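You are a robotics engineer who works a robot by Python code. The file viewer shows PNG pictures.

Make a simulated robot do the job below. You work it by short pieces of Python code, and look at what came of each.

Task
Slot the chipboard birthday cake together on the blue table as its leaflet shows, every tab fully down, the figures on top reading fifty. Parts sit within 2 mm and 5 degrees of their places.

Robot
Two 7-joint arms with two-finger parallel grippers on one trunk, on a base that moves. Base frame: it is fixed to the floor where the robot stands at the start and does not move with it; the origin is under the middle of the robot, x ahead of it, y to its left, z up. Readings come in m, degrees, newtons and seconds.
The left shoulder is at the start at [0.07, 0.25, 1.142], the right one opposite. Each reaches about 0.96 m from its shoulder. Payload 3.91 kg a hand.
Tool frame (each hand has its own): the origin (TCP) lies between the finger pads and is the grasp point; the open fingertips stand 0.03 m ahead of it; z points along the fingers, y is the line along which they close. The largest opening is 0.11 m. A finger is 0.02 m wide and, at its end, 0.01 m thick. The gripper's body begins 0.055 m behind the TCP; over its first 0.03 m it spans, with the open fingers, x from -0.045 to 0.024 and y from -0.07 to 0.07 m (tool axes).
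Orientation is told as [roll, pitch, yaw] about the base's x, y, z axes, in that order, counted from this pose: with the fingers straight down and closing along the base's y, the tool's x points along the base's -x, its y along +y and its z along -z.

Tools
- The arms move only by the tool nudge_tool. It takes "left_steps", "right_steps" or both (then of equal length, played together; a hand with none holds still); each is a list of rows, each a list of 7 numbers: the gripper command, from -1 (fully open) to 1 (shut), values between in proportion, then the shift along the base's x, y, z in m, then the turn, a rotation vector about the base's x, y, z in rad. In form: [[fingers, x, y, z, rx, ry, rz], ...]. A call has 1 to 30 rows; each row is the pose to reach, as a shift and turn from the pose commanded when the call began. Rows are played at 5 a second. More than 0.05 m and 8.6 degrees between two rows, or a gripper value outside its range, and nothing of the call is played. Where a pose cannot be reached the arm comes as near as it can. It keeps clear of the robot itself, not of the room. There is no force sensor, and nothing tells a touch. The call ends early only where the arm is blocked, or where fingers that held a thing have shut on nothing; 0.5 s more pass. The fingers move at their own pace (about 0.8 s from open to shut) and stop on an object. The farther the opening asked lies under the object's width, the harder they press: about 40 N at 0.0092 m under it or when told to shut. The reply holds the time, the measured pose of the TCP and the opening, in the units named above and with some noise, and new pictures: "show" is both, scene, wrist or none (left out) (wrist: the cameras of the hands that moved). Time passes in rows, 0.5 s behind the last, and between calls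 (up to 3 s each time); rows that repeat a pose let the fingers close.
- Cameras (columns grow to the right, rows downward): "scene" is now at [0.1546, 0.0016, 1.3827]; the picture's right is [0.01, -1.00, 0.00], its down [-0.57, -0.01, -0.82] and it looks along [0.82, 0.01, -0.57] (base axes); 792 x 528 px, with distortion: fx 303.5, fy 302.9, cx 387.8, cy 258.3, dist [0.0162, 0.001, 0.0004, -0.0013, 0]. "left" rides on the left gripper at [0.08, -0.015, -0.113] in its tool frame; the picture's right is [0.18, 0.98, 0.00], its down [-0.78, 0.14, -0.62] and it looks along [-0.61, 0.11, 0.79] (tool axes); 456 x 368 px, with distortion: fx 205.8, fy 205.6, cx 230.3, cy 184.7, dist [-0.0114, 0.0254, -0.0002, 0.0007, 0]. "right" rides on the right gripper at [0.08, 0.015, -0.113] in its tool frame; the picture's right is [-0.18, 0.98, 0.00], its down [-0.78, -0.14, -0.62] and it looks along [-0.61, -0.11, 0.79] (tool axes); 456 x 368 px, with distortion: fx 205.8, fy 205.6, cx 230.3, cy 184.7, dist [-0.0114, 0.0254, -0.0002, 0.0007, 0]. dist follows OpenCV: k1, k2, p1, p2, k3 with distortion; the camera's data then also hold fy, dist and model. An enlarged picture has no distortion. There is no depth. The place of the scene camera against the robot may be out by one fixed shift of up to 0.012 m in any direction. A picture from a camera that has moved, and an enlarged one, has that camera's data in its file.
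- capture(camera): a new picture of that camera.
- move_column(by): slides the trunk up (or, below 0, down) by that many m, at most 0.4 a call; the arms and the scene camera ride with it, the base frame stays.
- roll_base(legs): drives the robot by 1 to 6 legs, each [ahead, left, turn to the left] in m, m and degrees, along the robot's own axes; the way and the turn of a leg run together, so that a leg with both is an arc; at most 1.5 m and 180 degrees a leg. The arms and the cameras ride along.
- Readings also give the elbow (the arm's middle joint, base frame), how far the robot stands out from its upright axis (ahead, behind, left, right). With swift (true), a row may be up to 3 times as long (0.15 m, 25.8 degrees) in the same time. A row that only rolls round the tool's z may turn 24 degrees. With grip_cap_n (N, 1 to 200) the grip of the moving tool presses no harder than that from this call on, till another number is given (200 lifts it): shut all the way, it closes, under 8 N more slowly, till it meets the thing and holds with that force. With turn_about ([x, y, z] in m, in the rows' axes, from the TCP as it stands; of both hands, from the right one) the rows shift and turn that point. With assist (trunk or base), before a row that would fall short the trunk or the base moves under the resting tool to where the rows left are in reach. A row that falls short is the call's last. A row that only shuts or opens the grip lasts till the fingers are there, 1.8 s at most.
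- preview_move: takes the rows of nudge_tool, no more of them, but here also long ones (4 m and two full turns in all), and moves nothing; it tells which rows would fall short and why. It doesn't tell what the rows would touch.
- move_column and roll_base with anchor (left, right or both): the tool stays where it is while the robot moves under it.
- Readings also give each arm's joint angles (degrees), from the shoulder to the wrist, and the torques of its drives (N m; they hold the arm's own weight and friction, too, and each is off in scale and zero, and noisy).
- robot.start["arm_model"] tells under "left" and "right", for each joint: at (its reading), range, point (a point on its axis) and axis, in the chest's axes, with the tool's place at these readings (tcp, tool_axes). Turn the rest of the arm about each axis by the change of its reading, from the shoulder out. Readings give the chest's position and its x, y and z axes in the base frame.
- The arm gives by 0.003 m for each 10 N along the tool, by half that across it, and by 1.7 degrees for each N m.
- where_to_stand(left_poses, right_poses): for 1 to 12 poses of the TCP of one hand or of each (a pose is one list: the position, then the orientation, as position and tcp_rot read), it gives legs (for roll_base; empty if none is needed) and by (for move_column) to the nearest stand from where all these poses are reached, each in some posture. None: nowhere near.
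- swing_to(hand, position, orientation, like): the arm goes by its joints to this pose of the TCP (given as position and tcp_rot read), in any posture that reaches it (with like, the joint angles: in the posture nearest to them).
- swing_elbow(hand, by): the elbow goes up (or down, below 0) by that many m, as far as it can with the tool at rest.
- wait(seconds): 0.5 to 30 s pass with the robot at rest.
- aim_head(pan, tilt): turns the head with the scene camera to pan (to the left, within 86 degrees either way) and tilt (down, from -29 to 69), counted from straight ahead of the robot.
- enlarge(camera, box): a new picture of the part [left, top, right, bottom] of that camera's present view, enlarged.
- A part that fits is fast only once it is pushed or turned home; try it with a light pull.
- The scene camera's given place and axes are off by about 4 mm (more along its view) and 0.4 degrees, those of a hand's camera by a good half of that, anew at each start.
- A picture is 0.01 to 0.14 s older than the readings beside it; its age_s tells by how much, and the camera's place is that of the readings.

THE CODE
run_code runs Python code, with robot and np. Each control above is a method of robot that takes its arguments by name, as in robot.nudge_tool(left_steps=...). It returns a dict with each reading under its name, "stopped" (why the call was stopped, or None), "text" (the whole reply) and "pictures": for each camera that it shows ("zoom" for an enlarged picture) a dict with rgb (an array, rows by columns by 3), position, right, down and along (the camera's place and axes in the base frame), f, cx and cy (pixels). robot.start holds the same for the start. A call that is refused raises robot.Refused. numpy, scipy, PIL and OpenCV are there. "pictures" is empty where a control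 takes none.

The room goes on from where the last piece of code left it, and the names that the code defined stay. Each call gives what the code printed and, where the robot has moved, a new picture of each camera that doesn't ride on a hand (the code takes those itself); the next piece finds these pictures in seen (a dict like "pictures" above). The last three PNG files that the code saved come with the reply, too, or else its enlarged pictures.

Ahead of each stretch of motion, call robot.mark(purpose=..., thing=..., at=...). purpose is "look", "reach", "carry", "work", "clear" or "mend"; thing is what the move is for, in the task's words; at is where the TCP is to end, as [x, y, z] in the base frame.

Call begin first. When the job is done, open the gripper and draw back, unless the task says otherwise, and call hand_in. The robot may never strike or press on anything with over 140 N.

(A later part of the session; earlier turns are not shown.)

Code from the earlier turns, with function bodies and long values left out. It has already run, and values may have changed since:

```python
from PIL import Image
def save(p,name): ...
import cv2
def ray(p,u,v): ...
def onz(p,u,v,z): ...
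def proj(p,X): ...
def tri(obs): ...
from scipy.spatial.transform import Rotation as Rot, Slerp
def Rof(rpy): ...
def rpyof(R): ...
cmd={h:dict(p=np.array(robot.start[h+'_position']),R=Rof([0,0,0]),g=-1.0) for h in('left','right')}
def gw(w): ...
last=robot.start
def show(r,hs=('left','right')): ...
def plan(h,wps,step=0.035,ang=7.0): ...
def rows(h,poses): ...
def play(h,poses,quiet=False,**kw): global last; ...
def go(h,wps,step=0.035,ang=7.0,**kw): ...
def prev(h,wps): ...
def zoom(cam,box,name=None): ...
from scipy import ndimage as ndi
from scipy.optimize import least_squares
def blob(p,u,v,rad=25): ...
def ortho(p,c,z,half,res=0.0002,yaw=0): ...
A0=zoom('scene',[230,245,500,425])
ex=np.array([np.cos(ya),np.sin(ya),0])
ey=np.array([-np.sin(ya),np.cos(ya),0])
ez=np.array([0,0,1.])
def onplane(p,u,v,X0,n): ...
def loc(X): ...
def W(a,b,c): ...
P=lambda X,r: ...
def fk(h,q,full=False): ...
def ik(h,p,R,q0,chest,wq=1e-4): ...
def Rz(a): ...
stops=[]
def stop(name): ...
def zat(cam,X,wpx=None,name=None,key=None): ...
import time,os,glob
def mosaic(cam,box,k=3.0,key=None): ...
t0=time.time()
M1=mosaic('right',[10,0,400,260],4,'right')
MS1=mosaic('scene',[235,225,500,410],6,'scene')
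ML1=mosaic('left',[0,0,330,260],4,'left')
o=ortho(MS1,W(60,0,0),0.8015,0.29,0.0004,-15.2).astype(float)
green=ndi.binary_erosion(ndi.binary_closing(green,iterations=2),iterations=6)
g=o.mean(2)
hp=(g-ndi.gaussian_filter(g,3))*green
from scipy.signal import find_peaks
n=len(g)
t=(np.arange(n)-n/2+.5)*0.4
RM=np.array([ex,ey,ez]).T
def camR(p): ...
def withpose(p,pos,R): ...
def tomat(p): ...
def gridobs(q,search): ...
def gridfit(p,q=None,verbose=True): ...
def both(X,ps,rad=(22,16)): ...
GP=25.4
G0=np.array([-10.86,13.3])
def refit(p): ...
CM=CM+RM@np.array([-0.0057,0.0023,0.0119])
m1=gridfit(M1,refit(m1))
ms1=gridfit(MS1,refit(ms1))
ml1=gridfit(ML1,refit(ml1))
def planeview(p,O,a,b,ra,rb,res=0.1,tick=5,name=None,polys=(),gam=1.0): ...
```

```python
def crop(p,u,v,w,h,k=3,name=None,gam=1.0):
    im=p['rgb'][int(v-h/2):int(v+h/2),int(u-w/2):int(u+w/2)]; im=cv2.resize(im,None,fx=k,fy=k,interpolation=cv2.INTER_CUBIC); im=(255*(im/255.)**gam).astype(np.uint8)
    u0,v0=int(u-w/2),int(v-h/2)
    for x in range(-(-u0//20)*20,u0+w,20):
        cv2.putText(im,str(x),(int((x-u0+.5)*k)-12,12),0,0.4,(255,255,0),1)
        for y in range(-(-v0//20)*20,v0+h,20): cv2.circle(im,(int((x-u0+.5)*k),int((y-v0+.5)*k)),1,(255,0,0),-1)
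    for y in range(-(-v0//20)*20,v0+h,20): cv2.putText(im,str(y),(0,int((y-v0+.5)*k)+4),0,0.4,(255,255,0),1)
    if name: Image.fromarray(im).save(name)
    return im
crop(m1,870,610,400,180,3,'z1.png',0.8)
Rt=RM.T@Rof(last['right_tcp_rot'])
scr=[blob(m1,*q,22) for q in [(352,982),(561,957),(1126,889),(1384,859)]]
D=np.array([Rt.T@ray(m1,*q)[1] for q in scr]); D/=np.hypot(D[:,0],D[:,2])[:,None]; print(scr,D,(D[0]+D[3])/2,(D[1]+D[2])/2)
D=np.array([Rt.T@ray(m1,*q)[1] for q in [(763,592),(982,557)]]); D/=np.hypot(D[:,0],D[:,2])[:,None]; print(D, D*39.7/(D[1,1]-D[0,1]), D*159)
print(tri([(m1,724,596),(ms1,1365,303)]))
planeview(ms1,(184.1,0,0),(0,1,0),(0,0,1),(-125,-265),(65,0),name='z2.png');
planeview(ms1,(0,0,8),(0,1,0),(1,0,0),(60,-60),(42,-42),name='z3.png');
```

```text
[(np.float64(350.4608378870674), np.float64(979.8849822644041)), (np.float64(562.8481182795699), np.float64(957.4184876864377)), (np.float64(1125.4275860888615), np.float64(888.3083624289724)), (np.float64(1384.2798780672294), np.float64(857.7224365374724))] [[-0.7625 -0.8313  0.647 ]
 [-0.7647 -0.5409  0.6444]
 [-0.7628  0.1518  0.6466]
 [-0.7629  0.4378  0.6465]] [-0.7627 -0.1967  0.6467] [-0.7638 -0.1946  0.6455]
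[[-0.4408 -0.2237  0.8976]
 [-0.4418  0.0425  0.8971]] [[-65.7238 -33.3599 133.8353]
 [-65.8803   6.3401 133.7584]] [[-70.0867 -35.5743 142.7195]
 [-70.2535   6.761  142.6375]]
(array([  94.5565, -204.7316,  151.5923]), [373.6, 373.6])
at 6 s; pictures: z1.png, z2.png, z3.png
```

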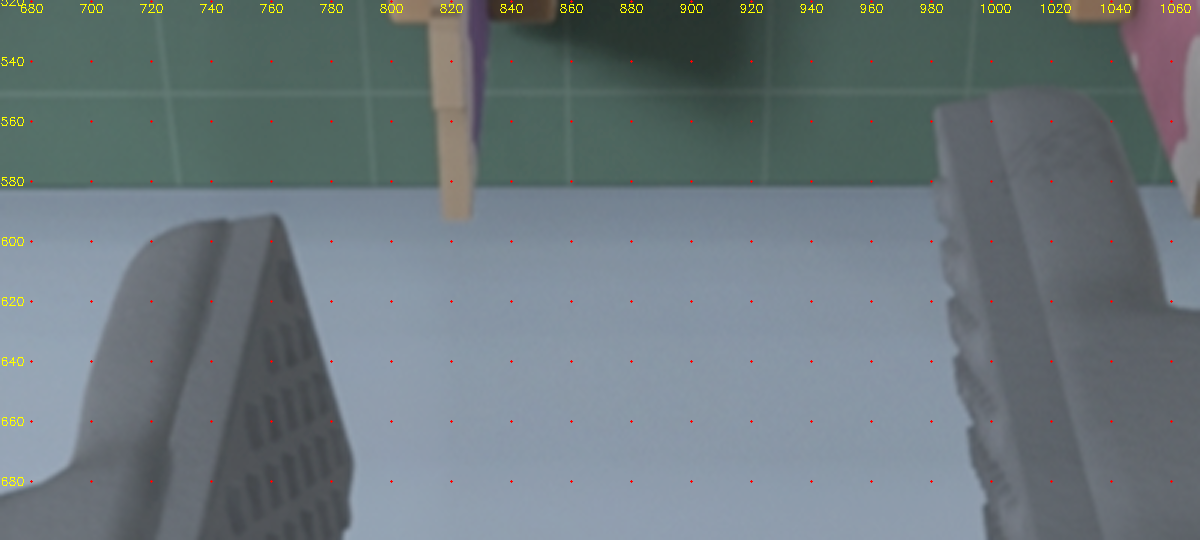

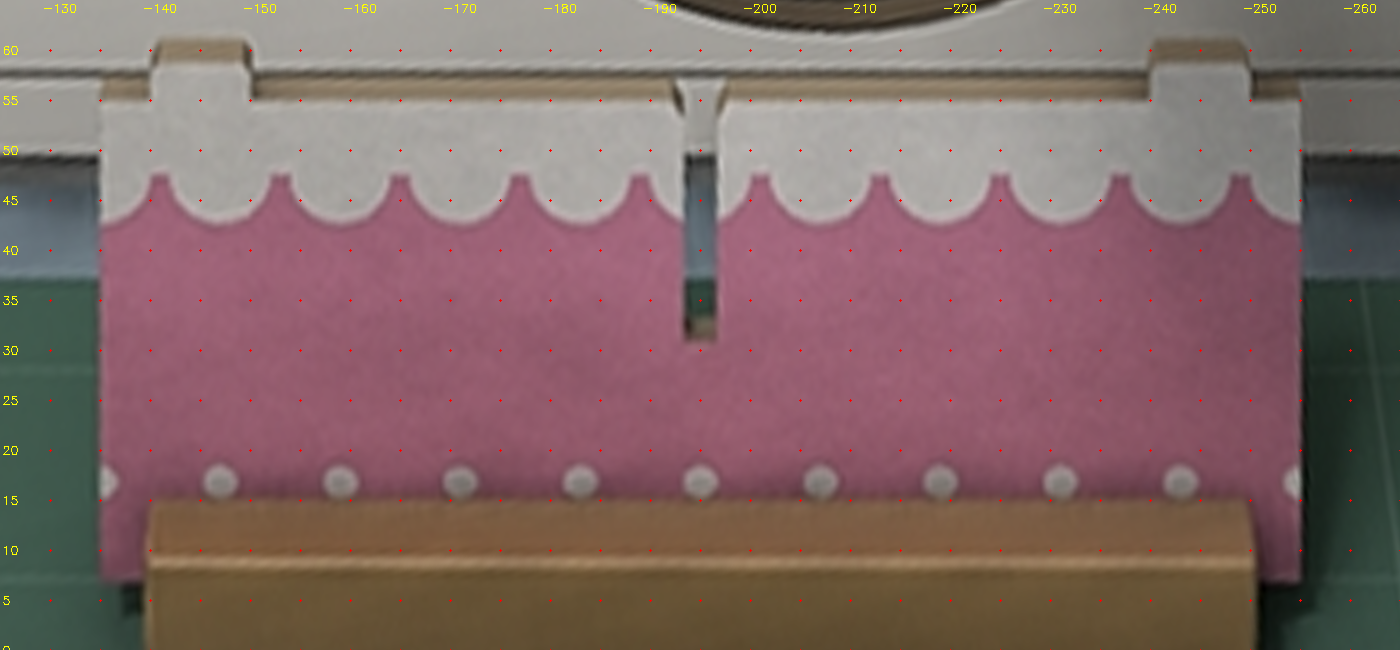

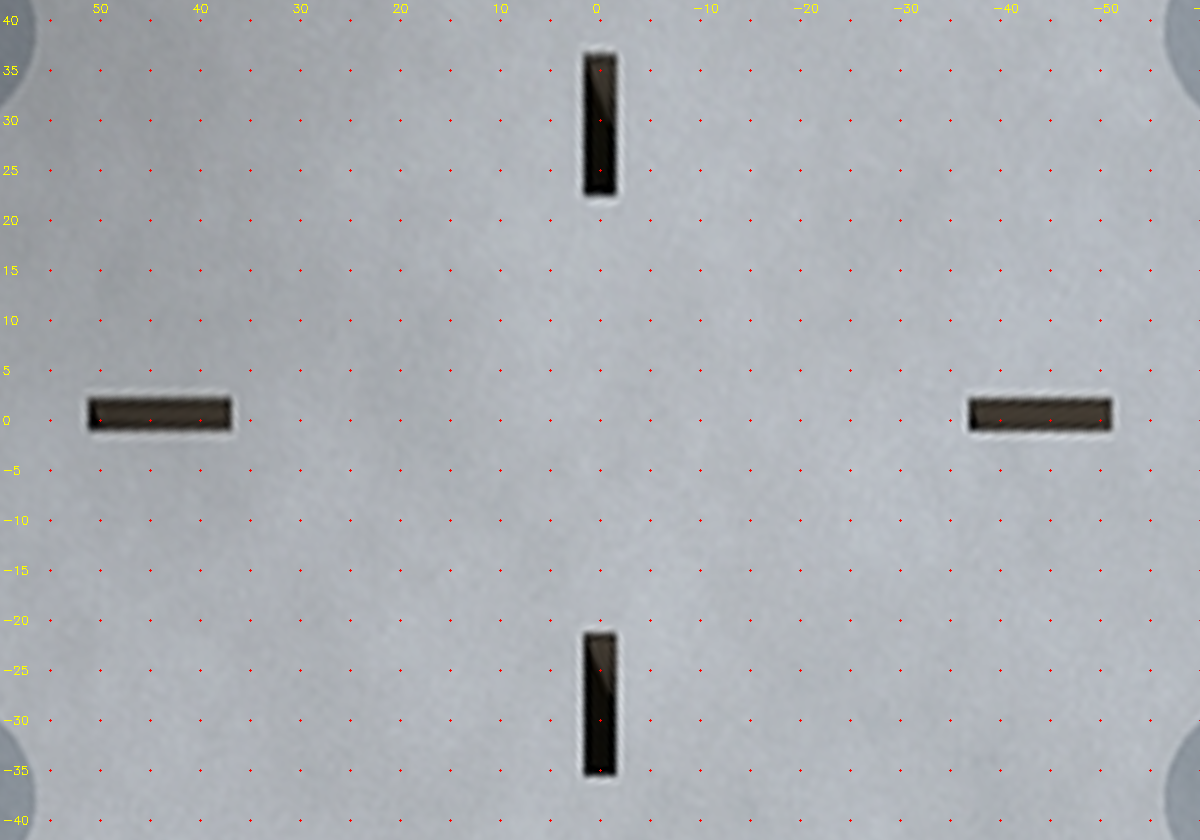

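```python
TC={'right':dict(p=np.array([80,14.4,-113.]),R=(RM.T@cmd['right']['R']).T@camR(m1)),
    'left':dict(p=np.array([80,-15,-113.]),R=(RM.T@cmd['left']['R']).T@camR(ml1))}
OFF={}   # true pose in the mat frame = commanded + offset
def tool_of(q):
    h=q['cam']; R=camR(q)@TC[h]['R'].T; return q['position']-R@TC[h]['p'],R
def cmdmat(h): return RM.T@(cmd[h]['p']-CM)*1000, RM.T@cmd[h]['R']
def upd(q):
    h=q['cam']; p,R=tool_of(q); pc,Rc=cmdmat(h); OFF[h]=dict(p=p-pc,R=R@Rc.T)
    print(h,'tcp in mat',p.round(2),rpyof(R).round(2),'off cmd',OFF[h]['p'].round(2),np.degrees(Rot.from_matrix(OFF[h]['R']).as_rotvec()).round(2),'off reading',(p-RM.T@(np.array(last[h+'_position'])-CM)*1000).round(2))
def tgt(h,p,R):
    R=Rof(R) if np.ndim(R)==1 else R
    return CM+RM@(np.array(p,float)-OFF[h]['p'])/1000, RM@OFF[h]['R'].T@R
def guess(h):
    pc,Rc=cmdmat(h); R=OFF[h]['R']@Rc; return withpose({},pc+OFF[h]['p']+R@TC[h]['p'],R@TC[h]['R'])
def look(h,box=None,k=3):
    q=gridfit(mosaic(h,box or [20,0,440,215],k),guess(h)); upd(q); stops[-1].setdefault('fit',{})[h]=q; return q
def looks(box=(270,250,490,400),k=6):
    global msl
    q=gridfit(mosaic('scene',box,k),msl); msl=q; stops[-1].setdefault('fit',{})['scene']=q; return q
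def mark(purpose,thing,h,p): robot.mark(purpose=purpose,thing=thing,at=[round(float(x),4) for x in tgt(h,p,[0,0,0])[0]])
msl=ms1
upd(m1);upd(ml1)
YA=[0,0,-90]
mark('reach','pink wall','right',(185.6,-195.1,57))
r=go('right',[(*tgt('right',(180,-195.5,120),YA),gw(0.026),3),(*tgt('right',(185.6,-195.1,98),YA),None,2)])
stop('pre pink'); m2=look('right'); save(m2,'z1.png')
```

```text
right tcp in mat [ 123.92 -210.92  178.27] [  0.    0.  -79.8] off cmd [-1.78 -3.62 -1.33] [-0.  0.  0.] off reading [-0.01 -1.58 -0.93]
left tcp in mat [-145.75  155.6   273.91] [ 0.   0.  15.2] off cmd [ 1.49  4.22 -0.29] [-0.  0. -0.] off reading [ 0.98  3.05 -0.49]
t 8.1 stopped None chest [0.0067, 0.0002, 1.1387]
  right [0.7869, -0.1691, 0.9139] [0.0, -0.1, -105.2] w 0.0256 | cmd [ 0.7882 -0.1702  0.9127] [   0.     0.  -105.2] 
     q [85.5, 17.2, -85.1, 49.4, -95.8, 89.7, -42.8] tq [30.86, 0.32, 6.77, 0.9, -0.22, 0.24, 0.02] elb [0.4581, -0.3493, 1.1097]
right n 237 med res 0.022 pos [ 200.39 -113.09  212.08] dpos [ 0.46 -2.74 -2.12] drot [ 0.02 -0.08  0.07]
right tcp in mat [ 186.06 -193.19   99.14] [ -0.1   -0.02 -89.81] off cmd [-1.33 -1.71 -0.19] [-0.02  0.1   0.19] off reading [ 0.24 -2.42 -1.36]
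at 8 s; pictures: scene, z1.png
```

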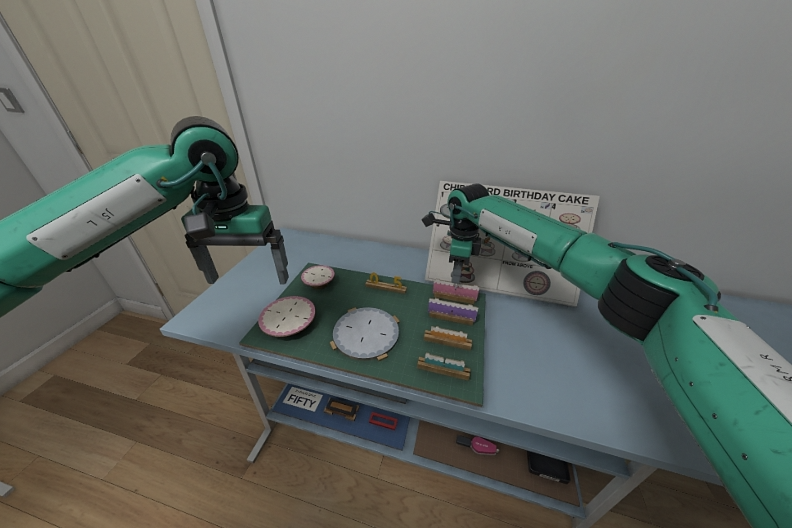

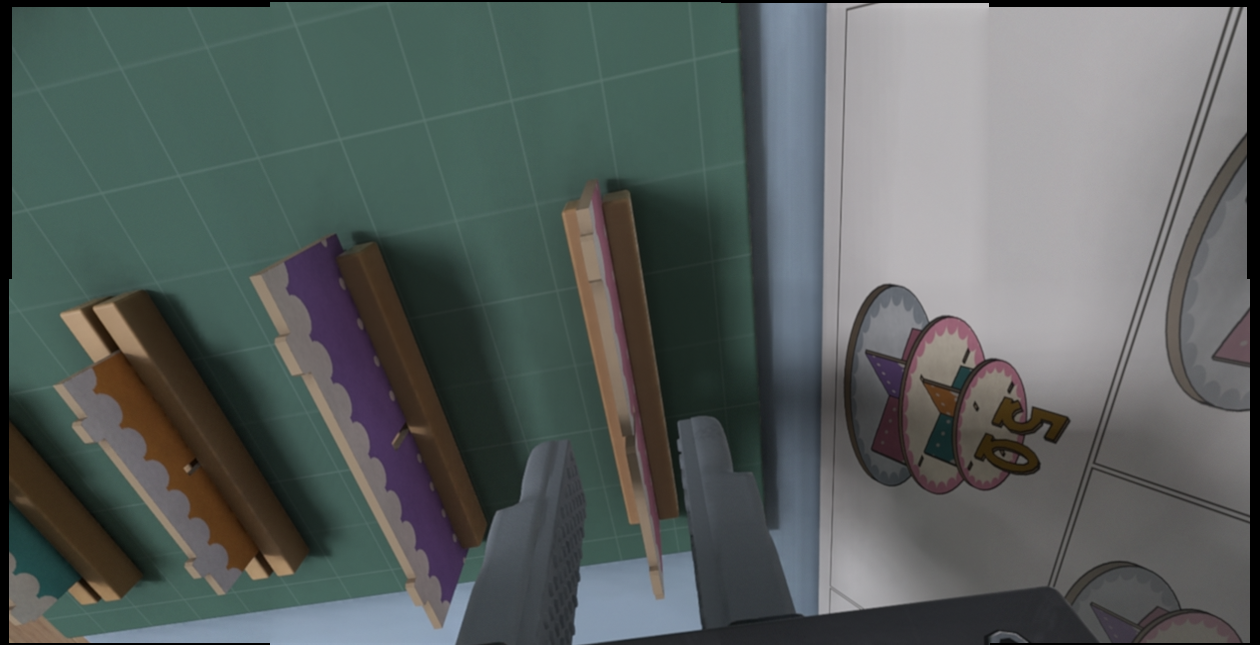

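```python
r=go('right',[(*tgt('right',(185.6,-195.1,64),YA),gw(0.016),2),(*tgt('right',(185.6,-195.1,57),YA),None,1)])
stop('at pink'); m3=look('right'); save(m3,'z1.png')
ms3=looks()
planeview(ms3,(184.1,0,0),(0,1,0),(0,0,1),(-125,-265),(65,0),name='z2.png',res=0.15);
```

```text
t 9.1 stopped None chest [0.0067, 0.0002, 1.1387]
  right [0.7862, -0.1724, 0.8716] [-0.2, -0.2, -105.0] w 0.0159 | cmd [ 0.7873 -0.1719  0.8706] [   0.1    0.  -105.4] 
     q [82.5, 16.7, -85.9, 47.9, -96.7, 86.5, -43.8] tq [29.95, 0.83, 6.51, 1.3, -0.39, -0.01, 0.0] elb [0.4565, -0.3464, 1.0874]
right n 149 med res 0.018 pos [ 201.09 -116.06  171.14] dpos [-0.34 -3.62 -1.06] drot [-0.03 -0.03  0.18]
right tcp in mat [ 186.63 -196.27   58.3 ] [ -0.17  -0.08 -89.8 ] off cmd [-0.29 -2.88  1.11] [-0.1   0.27  0.4 ] off reading [ 0.63 -2.13  0.1 ]
scene n 840 med res 0.051 pos [-474.59 -189.61  576.91] dpos [-6.48  1.73 10.11] drot [-0.03 -0.01  0.03]
at 9 s; pictures: scene, z1.png, z2.png
```

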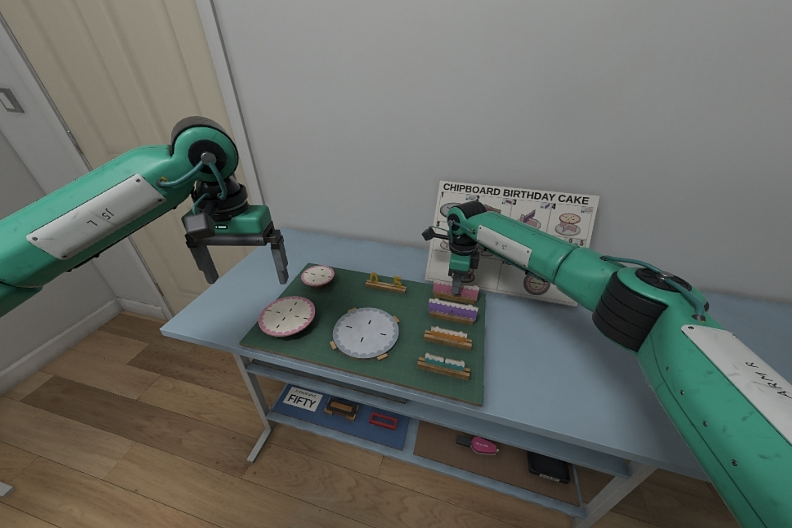

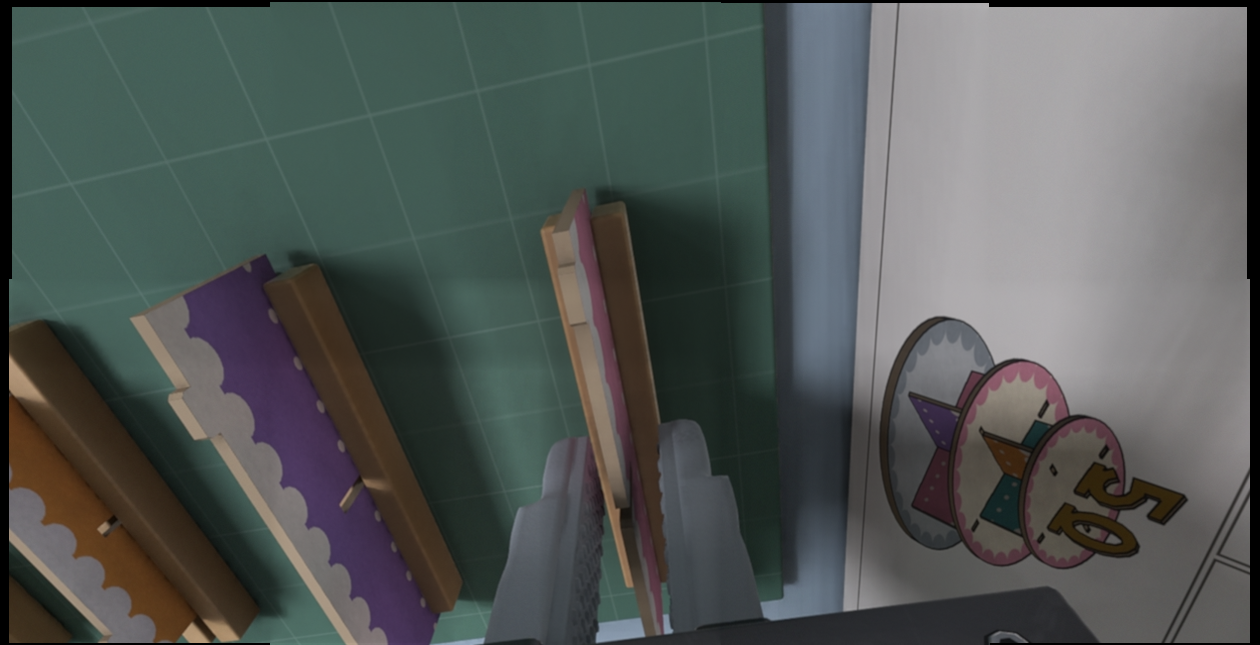

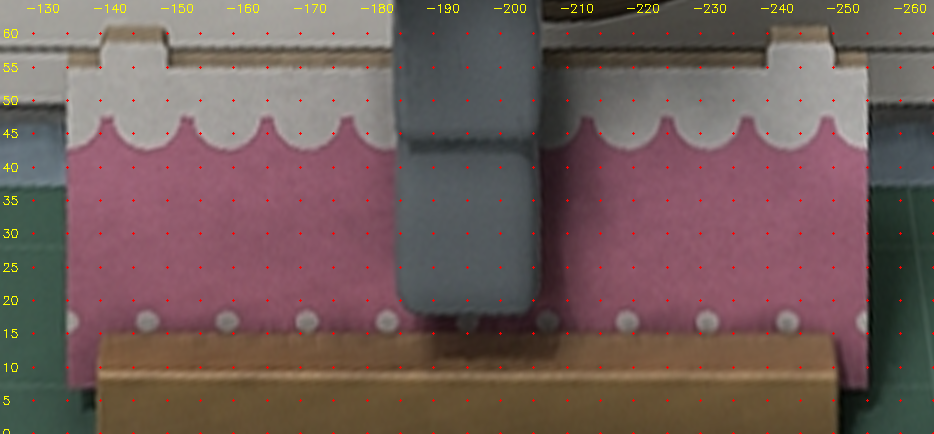

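```python
TC['right']['p'][0]=78.8; upd(m3)
r=go('right',[(*tgt('right',(185.6,-195.1,58.3),YA),gw(0.008),1),(None,None,1.0,1)])
stop('grip pink'); m4=look('right'); save(m4,'z1.png')
if 0.0003<r['right_gripper_width']<0.004 or True:
    p4,R4=tool_of(m4)
    mark('carry','pink wall','right',(0.55,0,59))
    r=go('right',[(*tgt('right',p4+[0,0,20],R4),None,2),(*tgt('right',p4+[0,0,60],R4),None,2),(*tgt('right',(165,-175,138),YA),None,1),(*tgt('right',(40,-42,138),YA),None,5),(*tgt('right',(8,-8,112),YA),None,2),(*tgt('right',(0.55,0,85),YA),None,2),(*tgt('right',(0.55,0,74),YA),None,2)])
    stop('hover pink'); m5=look('right'); save(m5,'z2.png'); ms5=looks(); save(ms5,'z3.png')
```

```text
right tcp in mat [ 186.63 -195.07   58.3 ] [ -0.17  -0.08 -89.8 ] off cmd [-0.3  -1.68  1.11] [-0.1   0.27  0.4 ] off reading [ 0.62 -0.93  0.1 ]
t 9.6 stopped None chest [0.0063, 0.0002, 1.1387]
  right [0.7852, -0.1715, 0.871] [0.4, 0.0, -105.6] w 0.0022 | cmd [ 0.7863 -0.1717  0.8706] [   0.3    0.1 -105.6] 
     q [82.5, 17.1, -86.0, 48.9, -97.0, 86.2, -42.7] tq [30.52, 1.46, 7.28, 0.77, -0.63, 0.12, -0.07] elb [0.4541, -0.3489, 1.0906]
right n 168 med res 0.022 pos [ 199.47 -115.76  171.21] dpos [-0.63 -2.86 -0.59] drot [-0.03 -0.2   0.18]
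right tcp in mat [ 185.28 -194.45   58.11] [  0.29   0.02 -90.27] off cmd [-0.62 -1.03  0.92] [-0.09 -0.02  0.12] off reading [ 0.47 -0.92  0.51]
t 13.1 stopped None chest [0.0023, 0.0008, 1.1388]
  right [0.6576, 0.0627, 0.9] [0.4, 0.1, -105.3] w 0.0021 | cmd [0.659  0.0644 0.8865] [  -0.     0.1 -105.3] 
     q [83.5, 4.0, -87.1, 67.0, -97.4, 89.5, -12.0] tq [10.76, -2.76, -0.96, -0.11, -0.08, -1.09, 0.03] elb [0.4678, -0.2578, 1.0959]
right n 285 med res 0.052 pos [ 14.91  76.49 199.13] dpos [ 0.93 -1.7  -0.27] drot [-0.07  0.01  0.11]
right tcp in mat [ 1.09 -2.22 86.  ] [  0.21   0.06 -89.88] off cmd [-0.08 -3.26 12.91] [-0.03 -0.23  0.24] off reading [ 0.82 -1.24 -0.6 ]
scene n 747 med res 0.048 pos [-477.96 -190.52  577.8 ] dpos [-5.97  2.19 10.  ] drot [-0.04  0.02  0.03]
at 13 s; pictures: scene, z1.png, z2.png, z3.png
```

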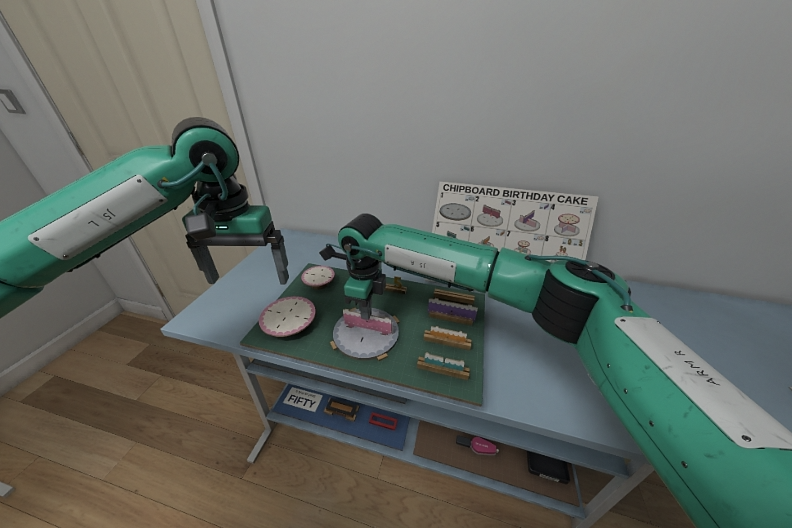

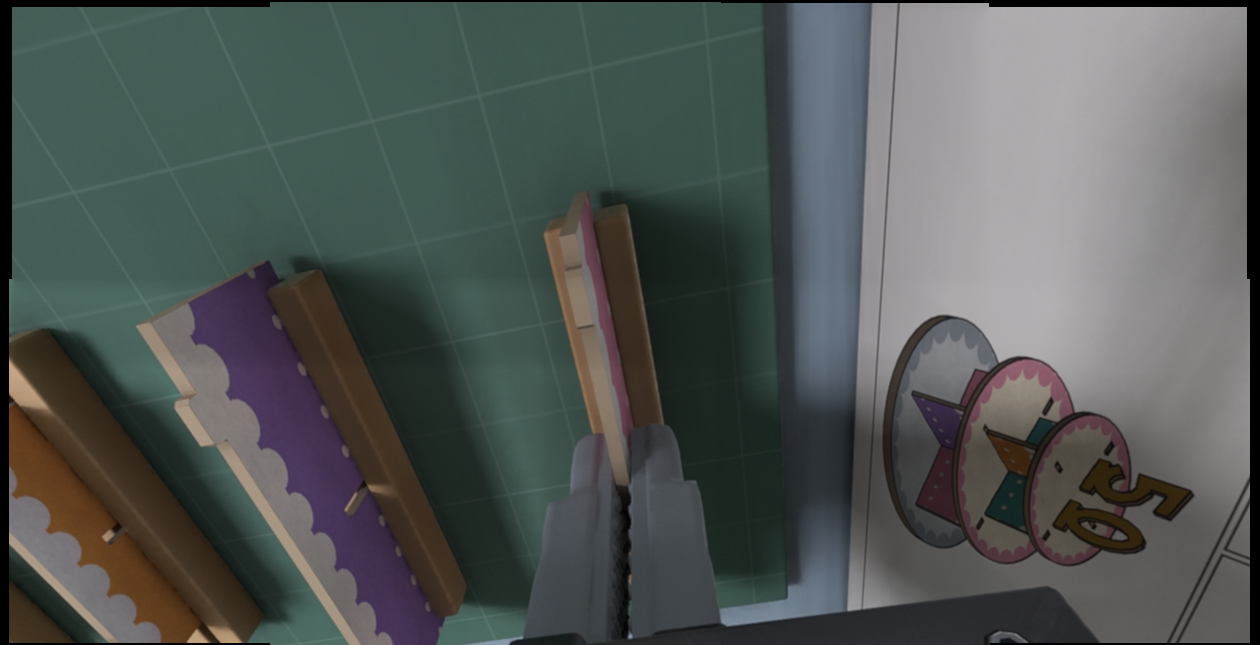

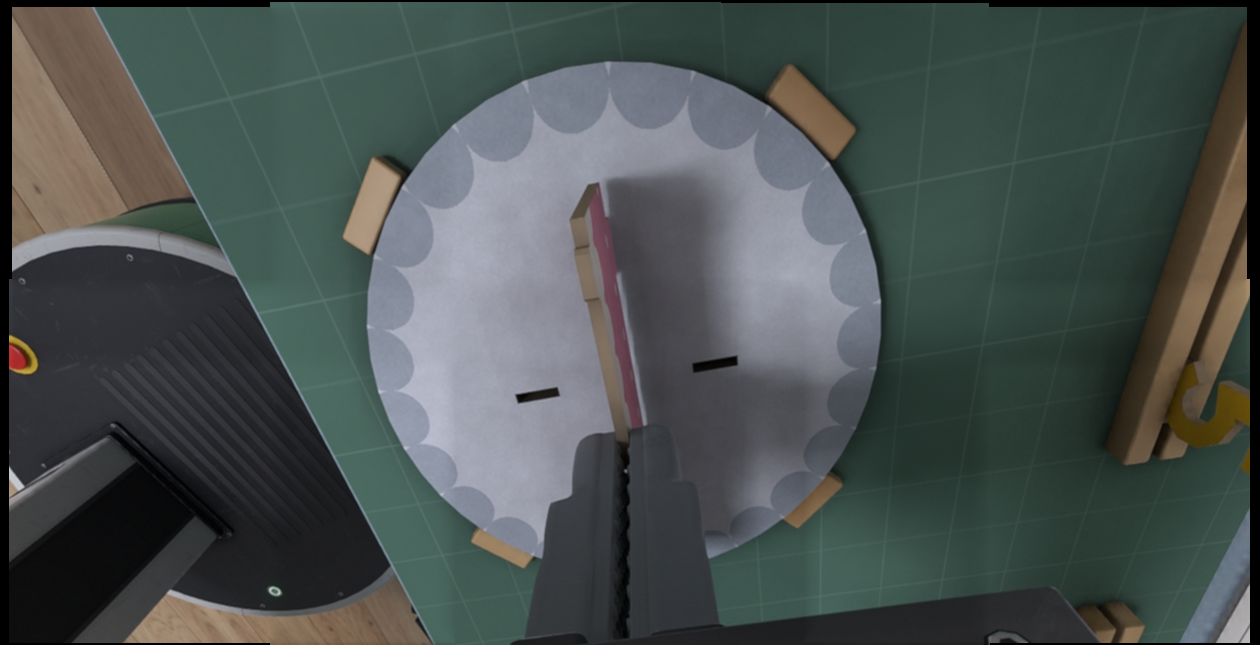

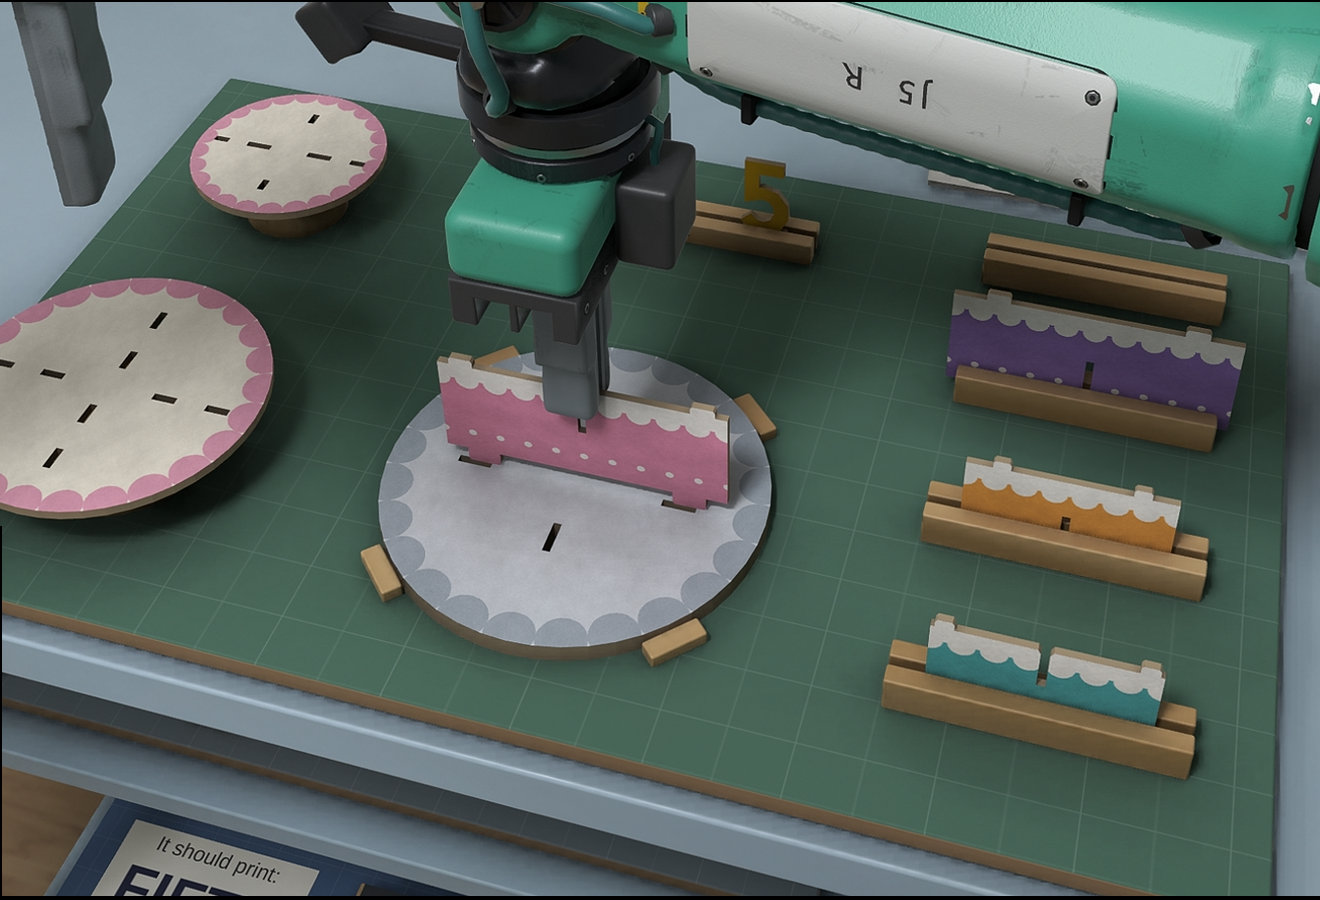

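```python
planeview(ms5,(-0.3,0,0),(0,1,0),(0,0,1),(70,-70),(75,0),name='z1.png');
robot.mark(purpose='mend',thing='pink wall',at=[0.659,0.066,0.903])
r=go('right',[(cmd['right']['p']+[0,0,0.0165],None,None,3)])
stop('hover pink2'); m6=look('right'); save(m6,'z2.png'); ms6=looks()
planeview(ms6,(tool_of(m6)[0][0]-1.4,0,0),(0,1,0),(0,0,1),(70,-70),(75,0),name='z3.png');
```

```text
t 14.3 stopped None chest [0.0038, 0.0012, 1.1387]
  right [0.6573, 0.0637, 0.9027] [-0.2, 0.1, -105.1] w 0.0019 | cmd [0.659  0.0644 0.903 ] [  -0.     0.1 -105.3] 
     q [83.9, 4.2, -86.8, 67.6, -96.8, 90.0, -11.6] tq [27.58, -1.18, 9.35, 0.91, -0.34, 0.1, -0.09] elb [0.4661, -0.2588, 1.0974]
right n 291 med res 0.056 pos [ 14.45  78.16 203.2 ] dpos [-0.05 -1.2  -0.4 ] drot [-0.16 -0.04  0.16]
right tcp in mat [-0.16 -0.51 90.13] [ -0.24   0.09 -89.8 ] off cmd [-1.33 -1.54  0.55] [0.01 0.22 0.32] off reading [ 0.13 -0.41  0.83]
scene n 748 med res 0.051 pos [-475.33 -188.57  576.84] dpos [-6.59  2.   10.04] drot [-0.03 -0.01  0.03]
at 14 s; pictures: scene, z1.png, z2.png, z3.png
```

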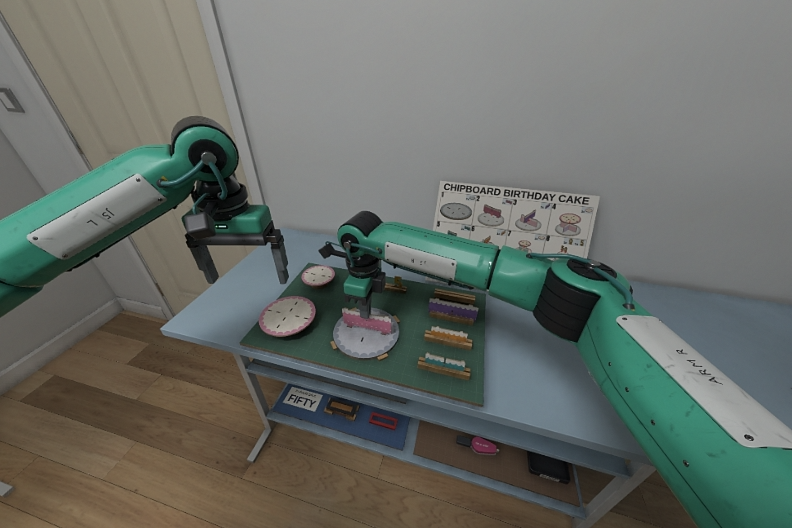

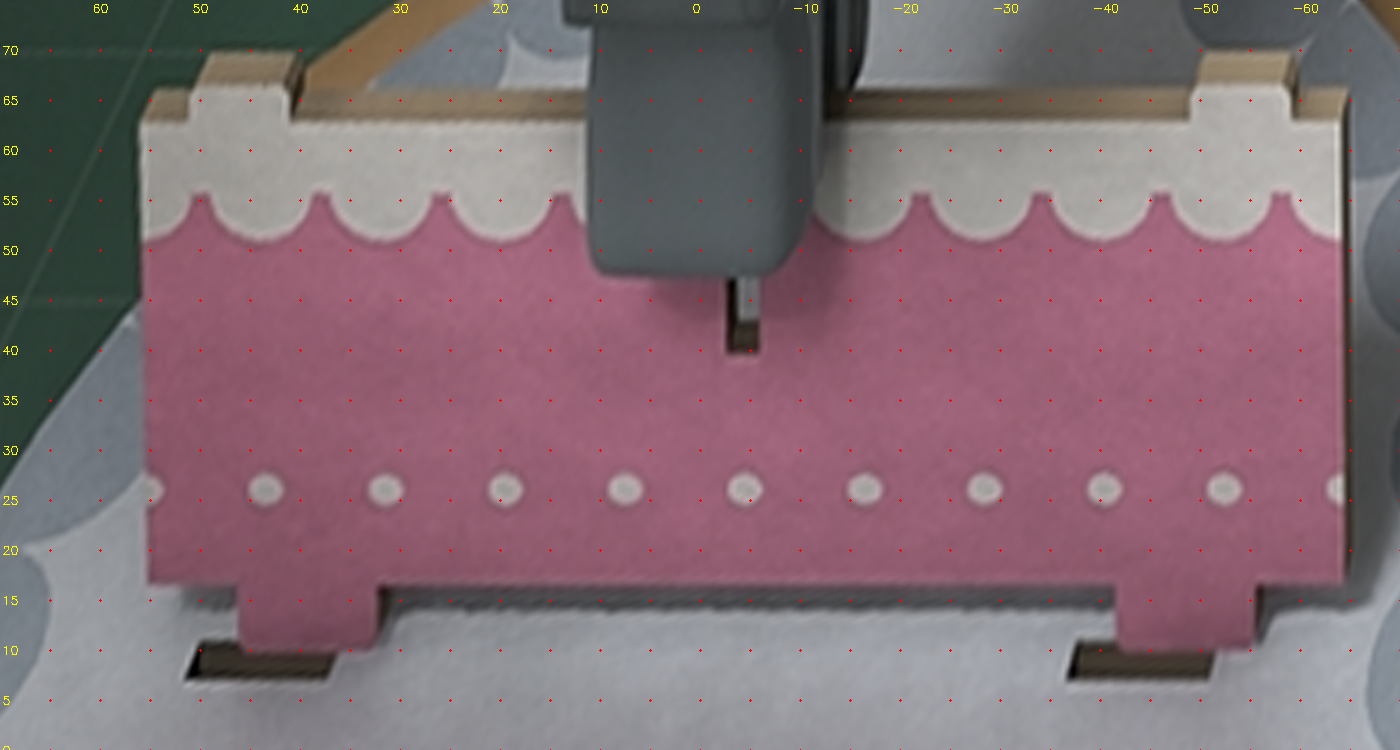

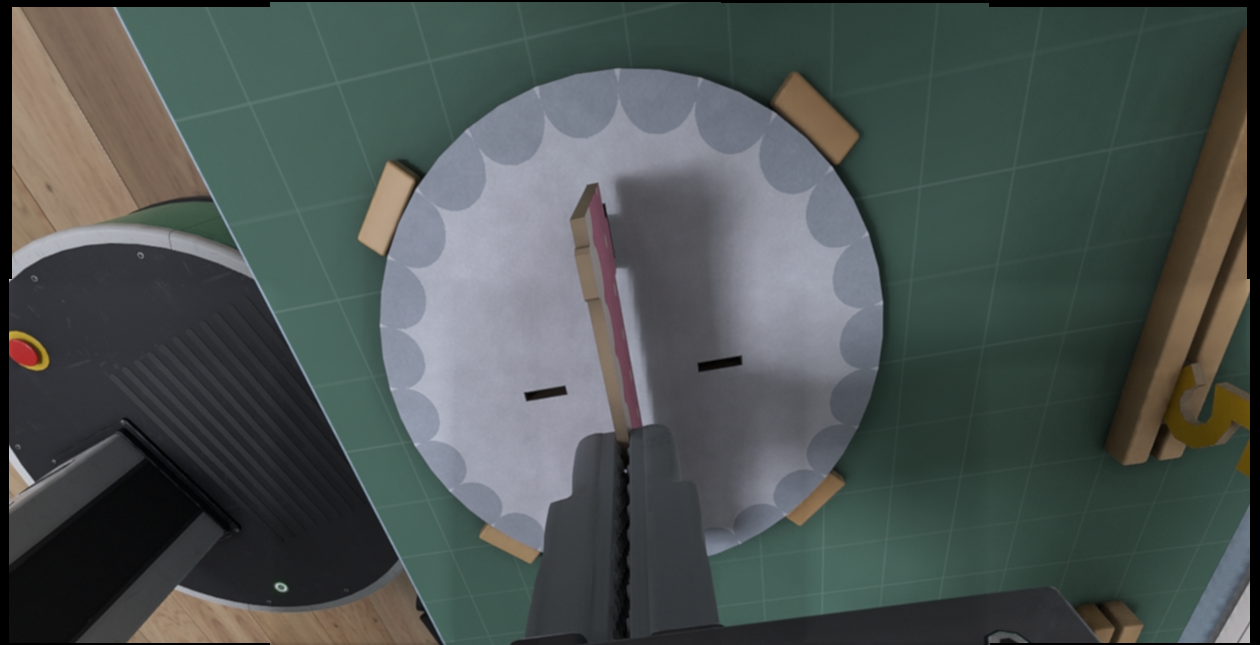

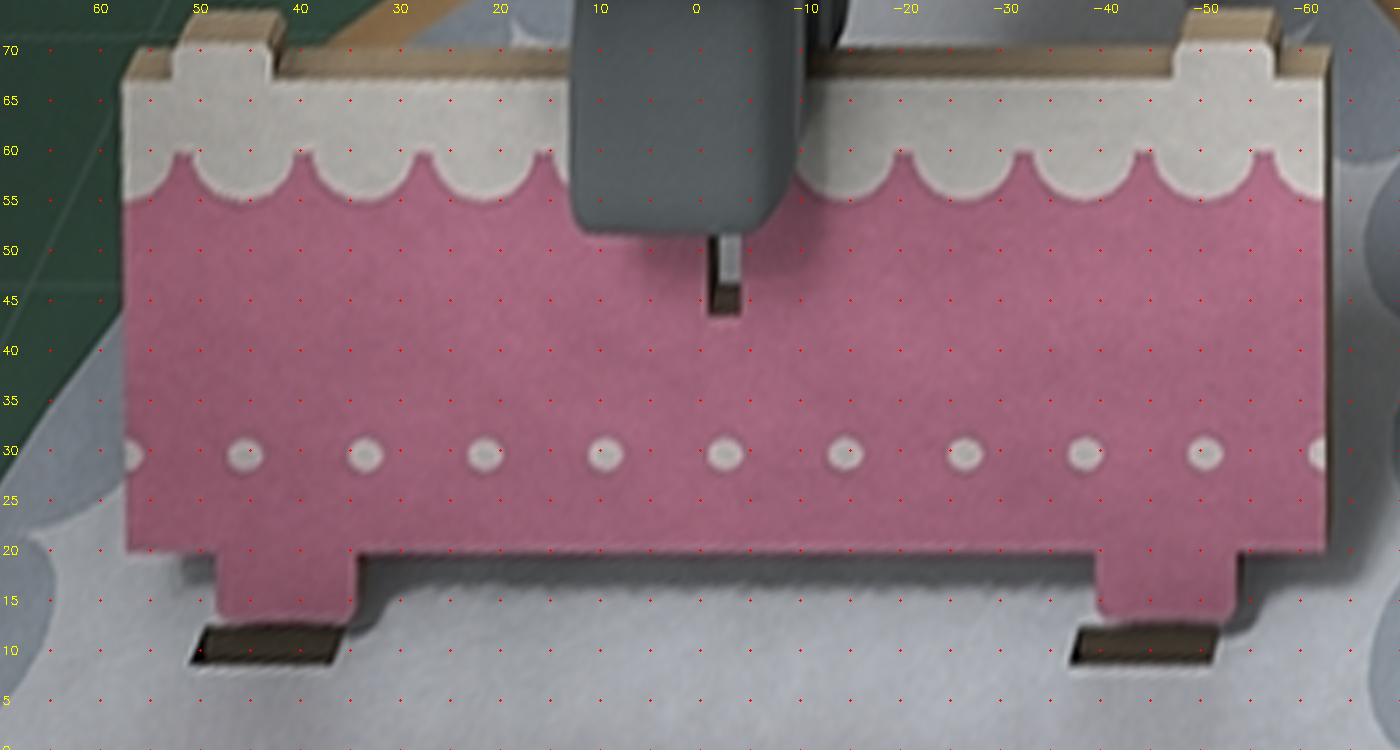

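```python
def inpoly(P,poly):
    x,y=P[:,0],P[:,1]; c=np.zeros(len(P),bool)
    for (x1,y1),(x2,y2) in zip(poly,np.roll(poly,-1,0)):
        if y1!=y2: c^=((y1>y)!=(y2>y))&(x<(x2-x1)*(y-y1)/(y2-y1)+x1)
    return c
def wall(L,H,bt,bw,bd,tt,tw,td,topslot):
    # local frame: x thickness, y along, z up, origin mid of the body's lower edge
    P=[(-L/2,0)]
    def btab(c): return [(c-bw/2,0),(c-bw/2,-bd+1.2),(c-bw/2+.8,-bd),(c+bw/2-.8,-bd),(c+bw/2,-bd+1.2),(c+bw/2,0)]
    def ttab(c): return [(c+tw/2,H),(c+tw/2,H+td-1.2),(c+tw/2-.8,H+td),(c-tw/2+.8,H+td),(c-tw/2,H+td-1.2),(c-tw/2,H)]
    P+=btab(-bt)+([] if topslot else [(-2.6,0),(-1.7,1.5),(-1.7,H/2),(1.7,H/2),(1.7,1.5),(2.6,0)])+btab(bt)+[(L/2,0),(L/2,H)]+ttab(tt)+([(2.6,H),(1.7,H-1.5),(1.7,H/2),(-1.7,H/2),(-1.7,H-1.5),(-2.6,H)] if topslot else [])+ttab(-tt)+[(-L/2,H)]
    return dict(poly=np.array(P,float),t=3.0)
def samples(m,ds=1.5):
    P=m['poly']; out=[]
    for a,b in zip(P,np.roll(P,-1,0)):
        l=np.linalg.norm(b-a)
        if l<2.5: continue
        d=(b-a)/l; n=np.array([0,d[1],-d[0]])
        for s_ in np.linspace(1.0,l-1.0,max(1,int(l/ds))):
            for sg in(-1,1): out.append(np.r_[sg*m['t']/2,a+d*s_,0,d,n,sg,0,0])
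    return np.array(out)
def occl(X,o,occ):
    hid=np.zeros(len(X),bool)
    for kind,(p,R),m in occ:
        Xl=(X-p)@R; ol=(o-p)@R; D=ol-Xl
        if kind=='box':
            with np.errstate(all='ignore'):
                t1=(np.array(m[0])-Xl)/D; t2=(np.array(m[1])-Xl)/D
            lo=np.minimum(t1,t2).max(1); hi=np.maximum(t1,t2).min(1); hid|=(lo<hi)&(hi>0)&(lo<1)
        elif kind=='wall':
            for x in(-m['t']/2,0,m['t']/2):
                t=(x-Xl[:,0])/D[:,0]; Y=Xl+D*t[:,None]; hid|=(t*np.linalg.norm(D,axis=1)>0.3)&inpoly(Y[:,1:],m['poly'])
        elif kind=='disc':
            for z in(0,-4):
                t=(z-Xl[:,2])/D[:,2]; Y=Xl+D*t[:,None]; hid|=(t*np.linalg.norm(D,axis=1)>0.3)&(np.hypot(Y[:,0],Y[:,1])<m)
    return hid
def gripocc(T,w=3):
    return [('box',T,((-12,s*w/2,-60),(12,s*(w/2+11),31.5))) for s in(-1,1)]+[('box',T,((-13,s*w/2,-60),(13,s*(w/2+19),3))) for s in(-1,1)]+[('box',T,((-46,-64,-200),(27,64,-53))),('box',T,((-60,-60,-260),(45,60,-125)))]
def edgefit(m,T,cams,occ=(),searches=(1.5,0.7,0.4,0.3),prior=(3,3,3,2,2,2),draw=None,verbose=True):
    S=m['S'] if 'S' in m else samples(m); p,R=np.array(T[0],float),np.array(T[1],float); pI,RI=p.copy(),R.copy()
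    ims=[cv2.GaussianBlur(c['rgb'].astype(np.float32),(0,0),0.8) for c in cams]
    for se in searches:
        ob=[]
        for c,im in zip(cams,ims):
            X=S[:,:3]@R.T+p; V=c['position']-X; dist=np.linalg.norm(V,axis=1); V/=dist[:,None]
            f1=(V*(S[:,6:9]@R.T)).sum(1); f2=(V*(S[:,9:12]@R.T)).sum(1)
            uv=proj(c,X); tg=proj(c,X+S[:,3:6]@R.T*.1)-uv; tl=np.linalg.norm(tg,axis=1); tg/=tl[:,None]; nn=tg[:,::-1]*[1,-1]
            gap=abs(((proj(c,X-S[:,9:12]@R.T*m['t'])-uv)*nn).sum(1))
            ok=((f1>0.03)|(f2>0.03))&~occl(X,c['position'],list(occ)+([('wall',(p,R),m)] if 'poly' in m else []))&(uv[:,0]>20)&(uv[:,1]>20)&(uv[:,0]<im.shape[1]-20)&(uv[:,1]<im.shape[0]-20)&~((f1>0)&(gap<4))&(tl*10*dist/c['f']>0.3)
            idx=np.nonzero(ok)[0]
            if len(idx)==0: ob.append((idx,np.zeros((0,2)),np.zeros((0,2)))); continue
            rpx=max(1.6,se*c['f']/np.median(dist[idx])); t=np.arange(-rpx-.75,rpx+.76,0.25)
            U=uv[idx,None]+nn[idx,None]*t[None,:,None]; pr=0
            for k in(-1.5,0,1.5):
                U2=U+tg[idx,None]*k; pr=pr+np.stack([ndi.map_coordinates(im[...,j],[U2[...,1],U2[...,0]],order=1) for j in range(3)],-1)/3
            g=np.linalg.norm(pr[:,4:]-pr[:,:-4],axis=2); g=ndi.gaussian_filter1d(g,1.5,axis=1,mode='nearest'); k=g.argmax(1); i_=np.arange(len(k))
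            good=(k>0)&(k<g.shape[1]-1)&(g.max(1)>3); k=np.clip(k,1,g.shape[1]-2)
            off=t[2:-2][k]+0.125*(g[i_,k-1]-g[i_,k+1])/(g[i_,k-1]-2*g[i_,k]+g[i_,k+1]-1e-9)
            ob.append((idx[good],(uv[idx]+nn[idx]*off[:,None])[good],nn[idx][good]))
        def f(x,split=False):
            R2=Rot.from_rotvec(np.radians(x[3:])).as_matrix()@RI; p2=pI+x[:3]
            rs=[((proj(c,S[i,:3]@R2.T+p2)-u)*n).sum(1) if len(i) else np.zeros(0) for c,(i,u,n) in zip(cams,ob)]
            return rs if split else np.concatenate(rs+[np.repeat(x/np.array(prior)/10,100)])
        x0=np.r_[p-pI,np.degrees(Rot.from_matrix(R@RI.T).as_rotvec())]
        r_=least_squares(f,x0,loss='soft_l1' if se>0.6 else 'cauchy',f_scale=0.6)
        p=pI+r_.x[:3]; R=Rot.from_rotvec(np.radians(r_.x[3:])).as_matrix()@RI
    if verbose: print('fit',p.round(2),Rot.from_matrix(R).as_euler('xyz',degrees=True).round(2),[(len(x),round(float(np.median(abs(x))),2) if len(x) else 0) for x in f(r_.x,True)])
    if draw:
        tiles=[]
        for c,(i,u,n) in zip(cams,ob):
            uv=proj(c,S[:,:3]@R.T+p); H,Wd=c['rgb'].shape[:2]; l,t=np.clip(uv.min(0)-40,0,[Wd-50,H-50]).astype(int); r2,b=np.clip(uv.max(0)+40,50,[Wd,H]).astype(int)
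            k=min(800/(b-t),900/(r2-l)); im=cv2.resize(c['rgb'][t:b,l:r2],None,fx=k,fy=k,interpolation=cv2.INTER_CUBIC)
            for q in uv[i]: cv2.circle(im,tuple(np.round((q-[l,t]+.5)*k-.5).astype(int).tolist()),1,(0,255,0),-1)
            tiles.append(np.pad(im,((0,max(0,802-im.shape[0])),(0,4),(0,0))))
        Image.fromarray(np.hstack(tiles)).save(draw)
    return p,R
PINK=wall(120,48,44,14,7,50,10,3.8,True); PURP=wall(120,48,29,14,7,41,10,3.8,False)
I3=np.eye(3)
Tpk0=edgefit(PINK,((185.6,-195.1,7),I3),[m1,ms1,m2],searches=(.7,.4,.3))
Tpu0=edgefit(PURP,((105.6,-195.1,7),I3),[m1,ms1,m2],occ=[('box',(np.array([105.6,-195,0]),I3),((-10,-56,-1),(10,56,17)))],searches=(.7,.4,.3))
def sharp(q,box,k=6): return withpose(mosaic(q['cam'],box,k),q['position'],camR(q))
m6z=sharp(m6,[175,45,255,160]); ml6=look('left',[0,0,330,215],4)
T6=edgefit(PINK,((0.5,-2.3,19.2),I3),[m6z,ms6,ml6],gripocc(tool_of(m6)),draw='z1.png')
edgefit(PINK,T6,[m6z,ms6],gripocc(tool_of(m6)))
for X in [(-29,0,8),(29,0,8)]: print(both(X,(ms6,m6),(22,35)))
print([onz(ms6,*blob(ms6,*proj(ms6,np.array([0.5,y,8]))[0],22),8) for y in(-44,44)])
```

```text
fit [ 185.13 -194.96    7.14] [0.07 0.42 0.  ] [(228, 0.2), (184, 0.1), (245, 0.18)]
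fit [ 105.47 -195.05    7.04] [ 0.01  0.09 -0.01] [(123, 0.11), (233, 0.06), (206, 0.09)]
left n 440 med res 0.065 pos [-219.35  120.75  387.18] dpos [ 0.65  2.51 -0.32] drot [-0.13  0.26 -0.07]
left tcp in mat [-146.09  156.16  274.16] [-0.03  0.01 15.21] off cmd [ 1.15  4.78 -0.04] [-0.03  0.    0.01] off reading [ 0.18  3.79 -1.04]
fit [ 0.56 -2.21 19.13] [-0.05 -0.78  0.02] [(106, 0.19), (225, 0.06), (106, 0.21)]
fit [ 0.56 -2.23 19.15] [-0.07 -0.79  0.01] [(106, 0.18), (225, 0.06)]
(array([-28.5697,   0.243 ,   8.0138]), [51.5, 51.5])
(array([26.8402,  5.6825, 16.069 ]), [2686.7, 2686.7])
[array([  1.1058, -44.9267,   8.    ]), array([ 1.4375, 42.7818,  8.    ])]
at 14 s; pictures: none, as the robot has not moved
```

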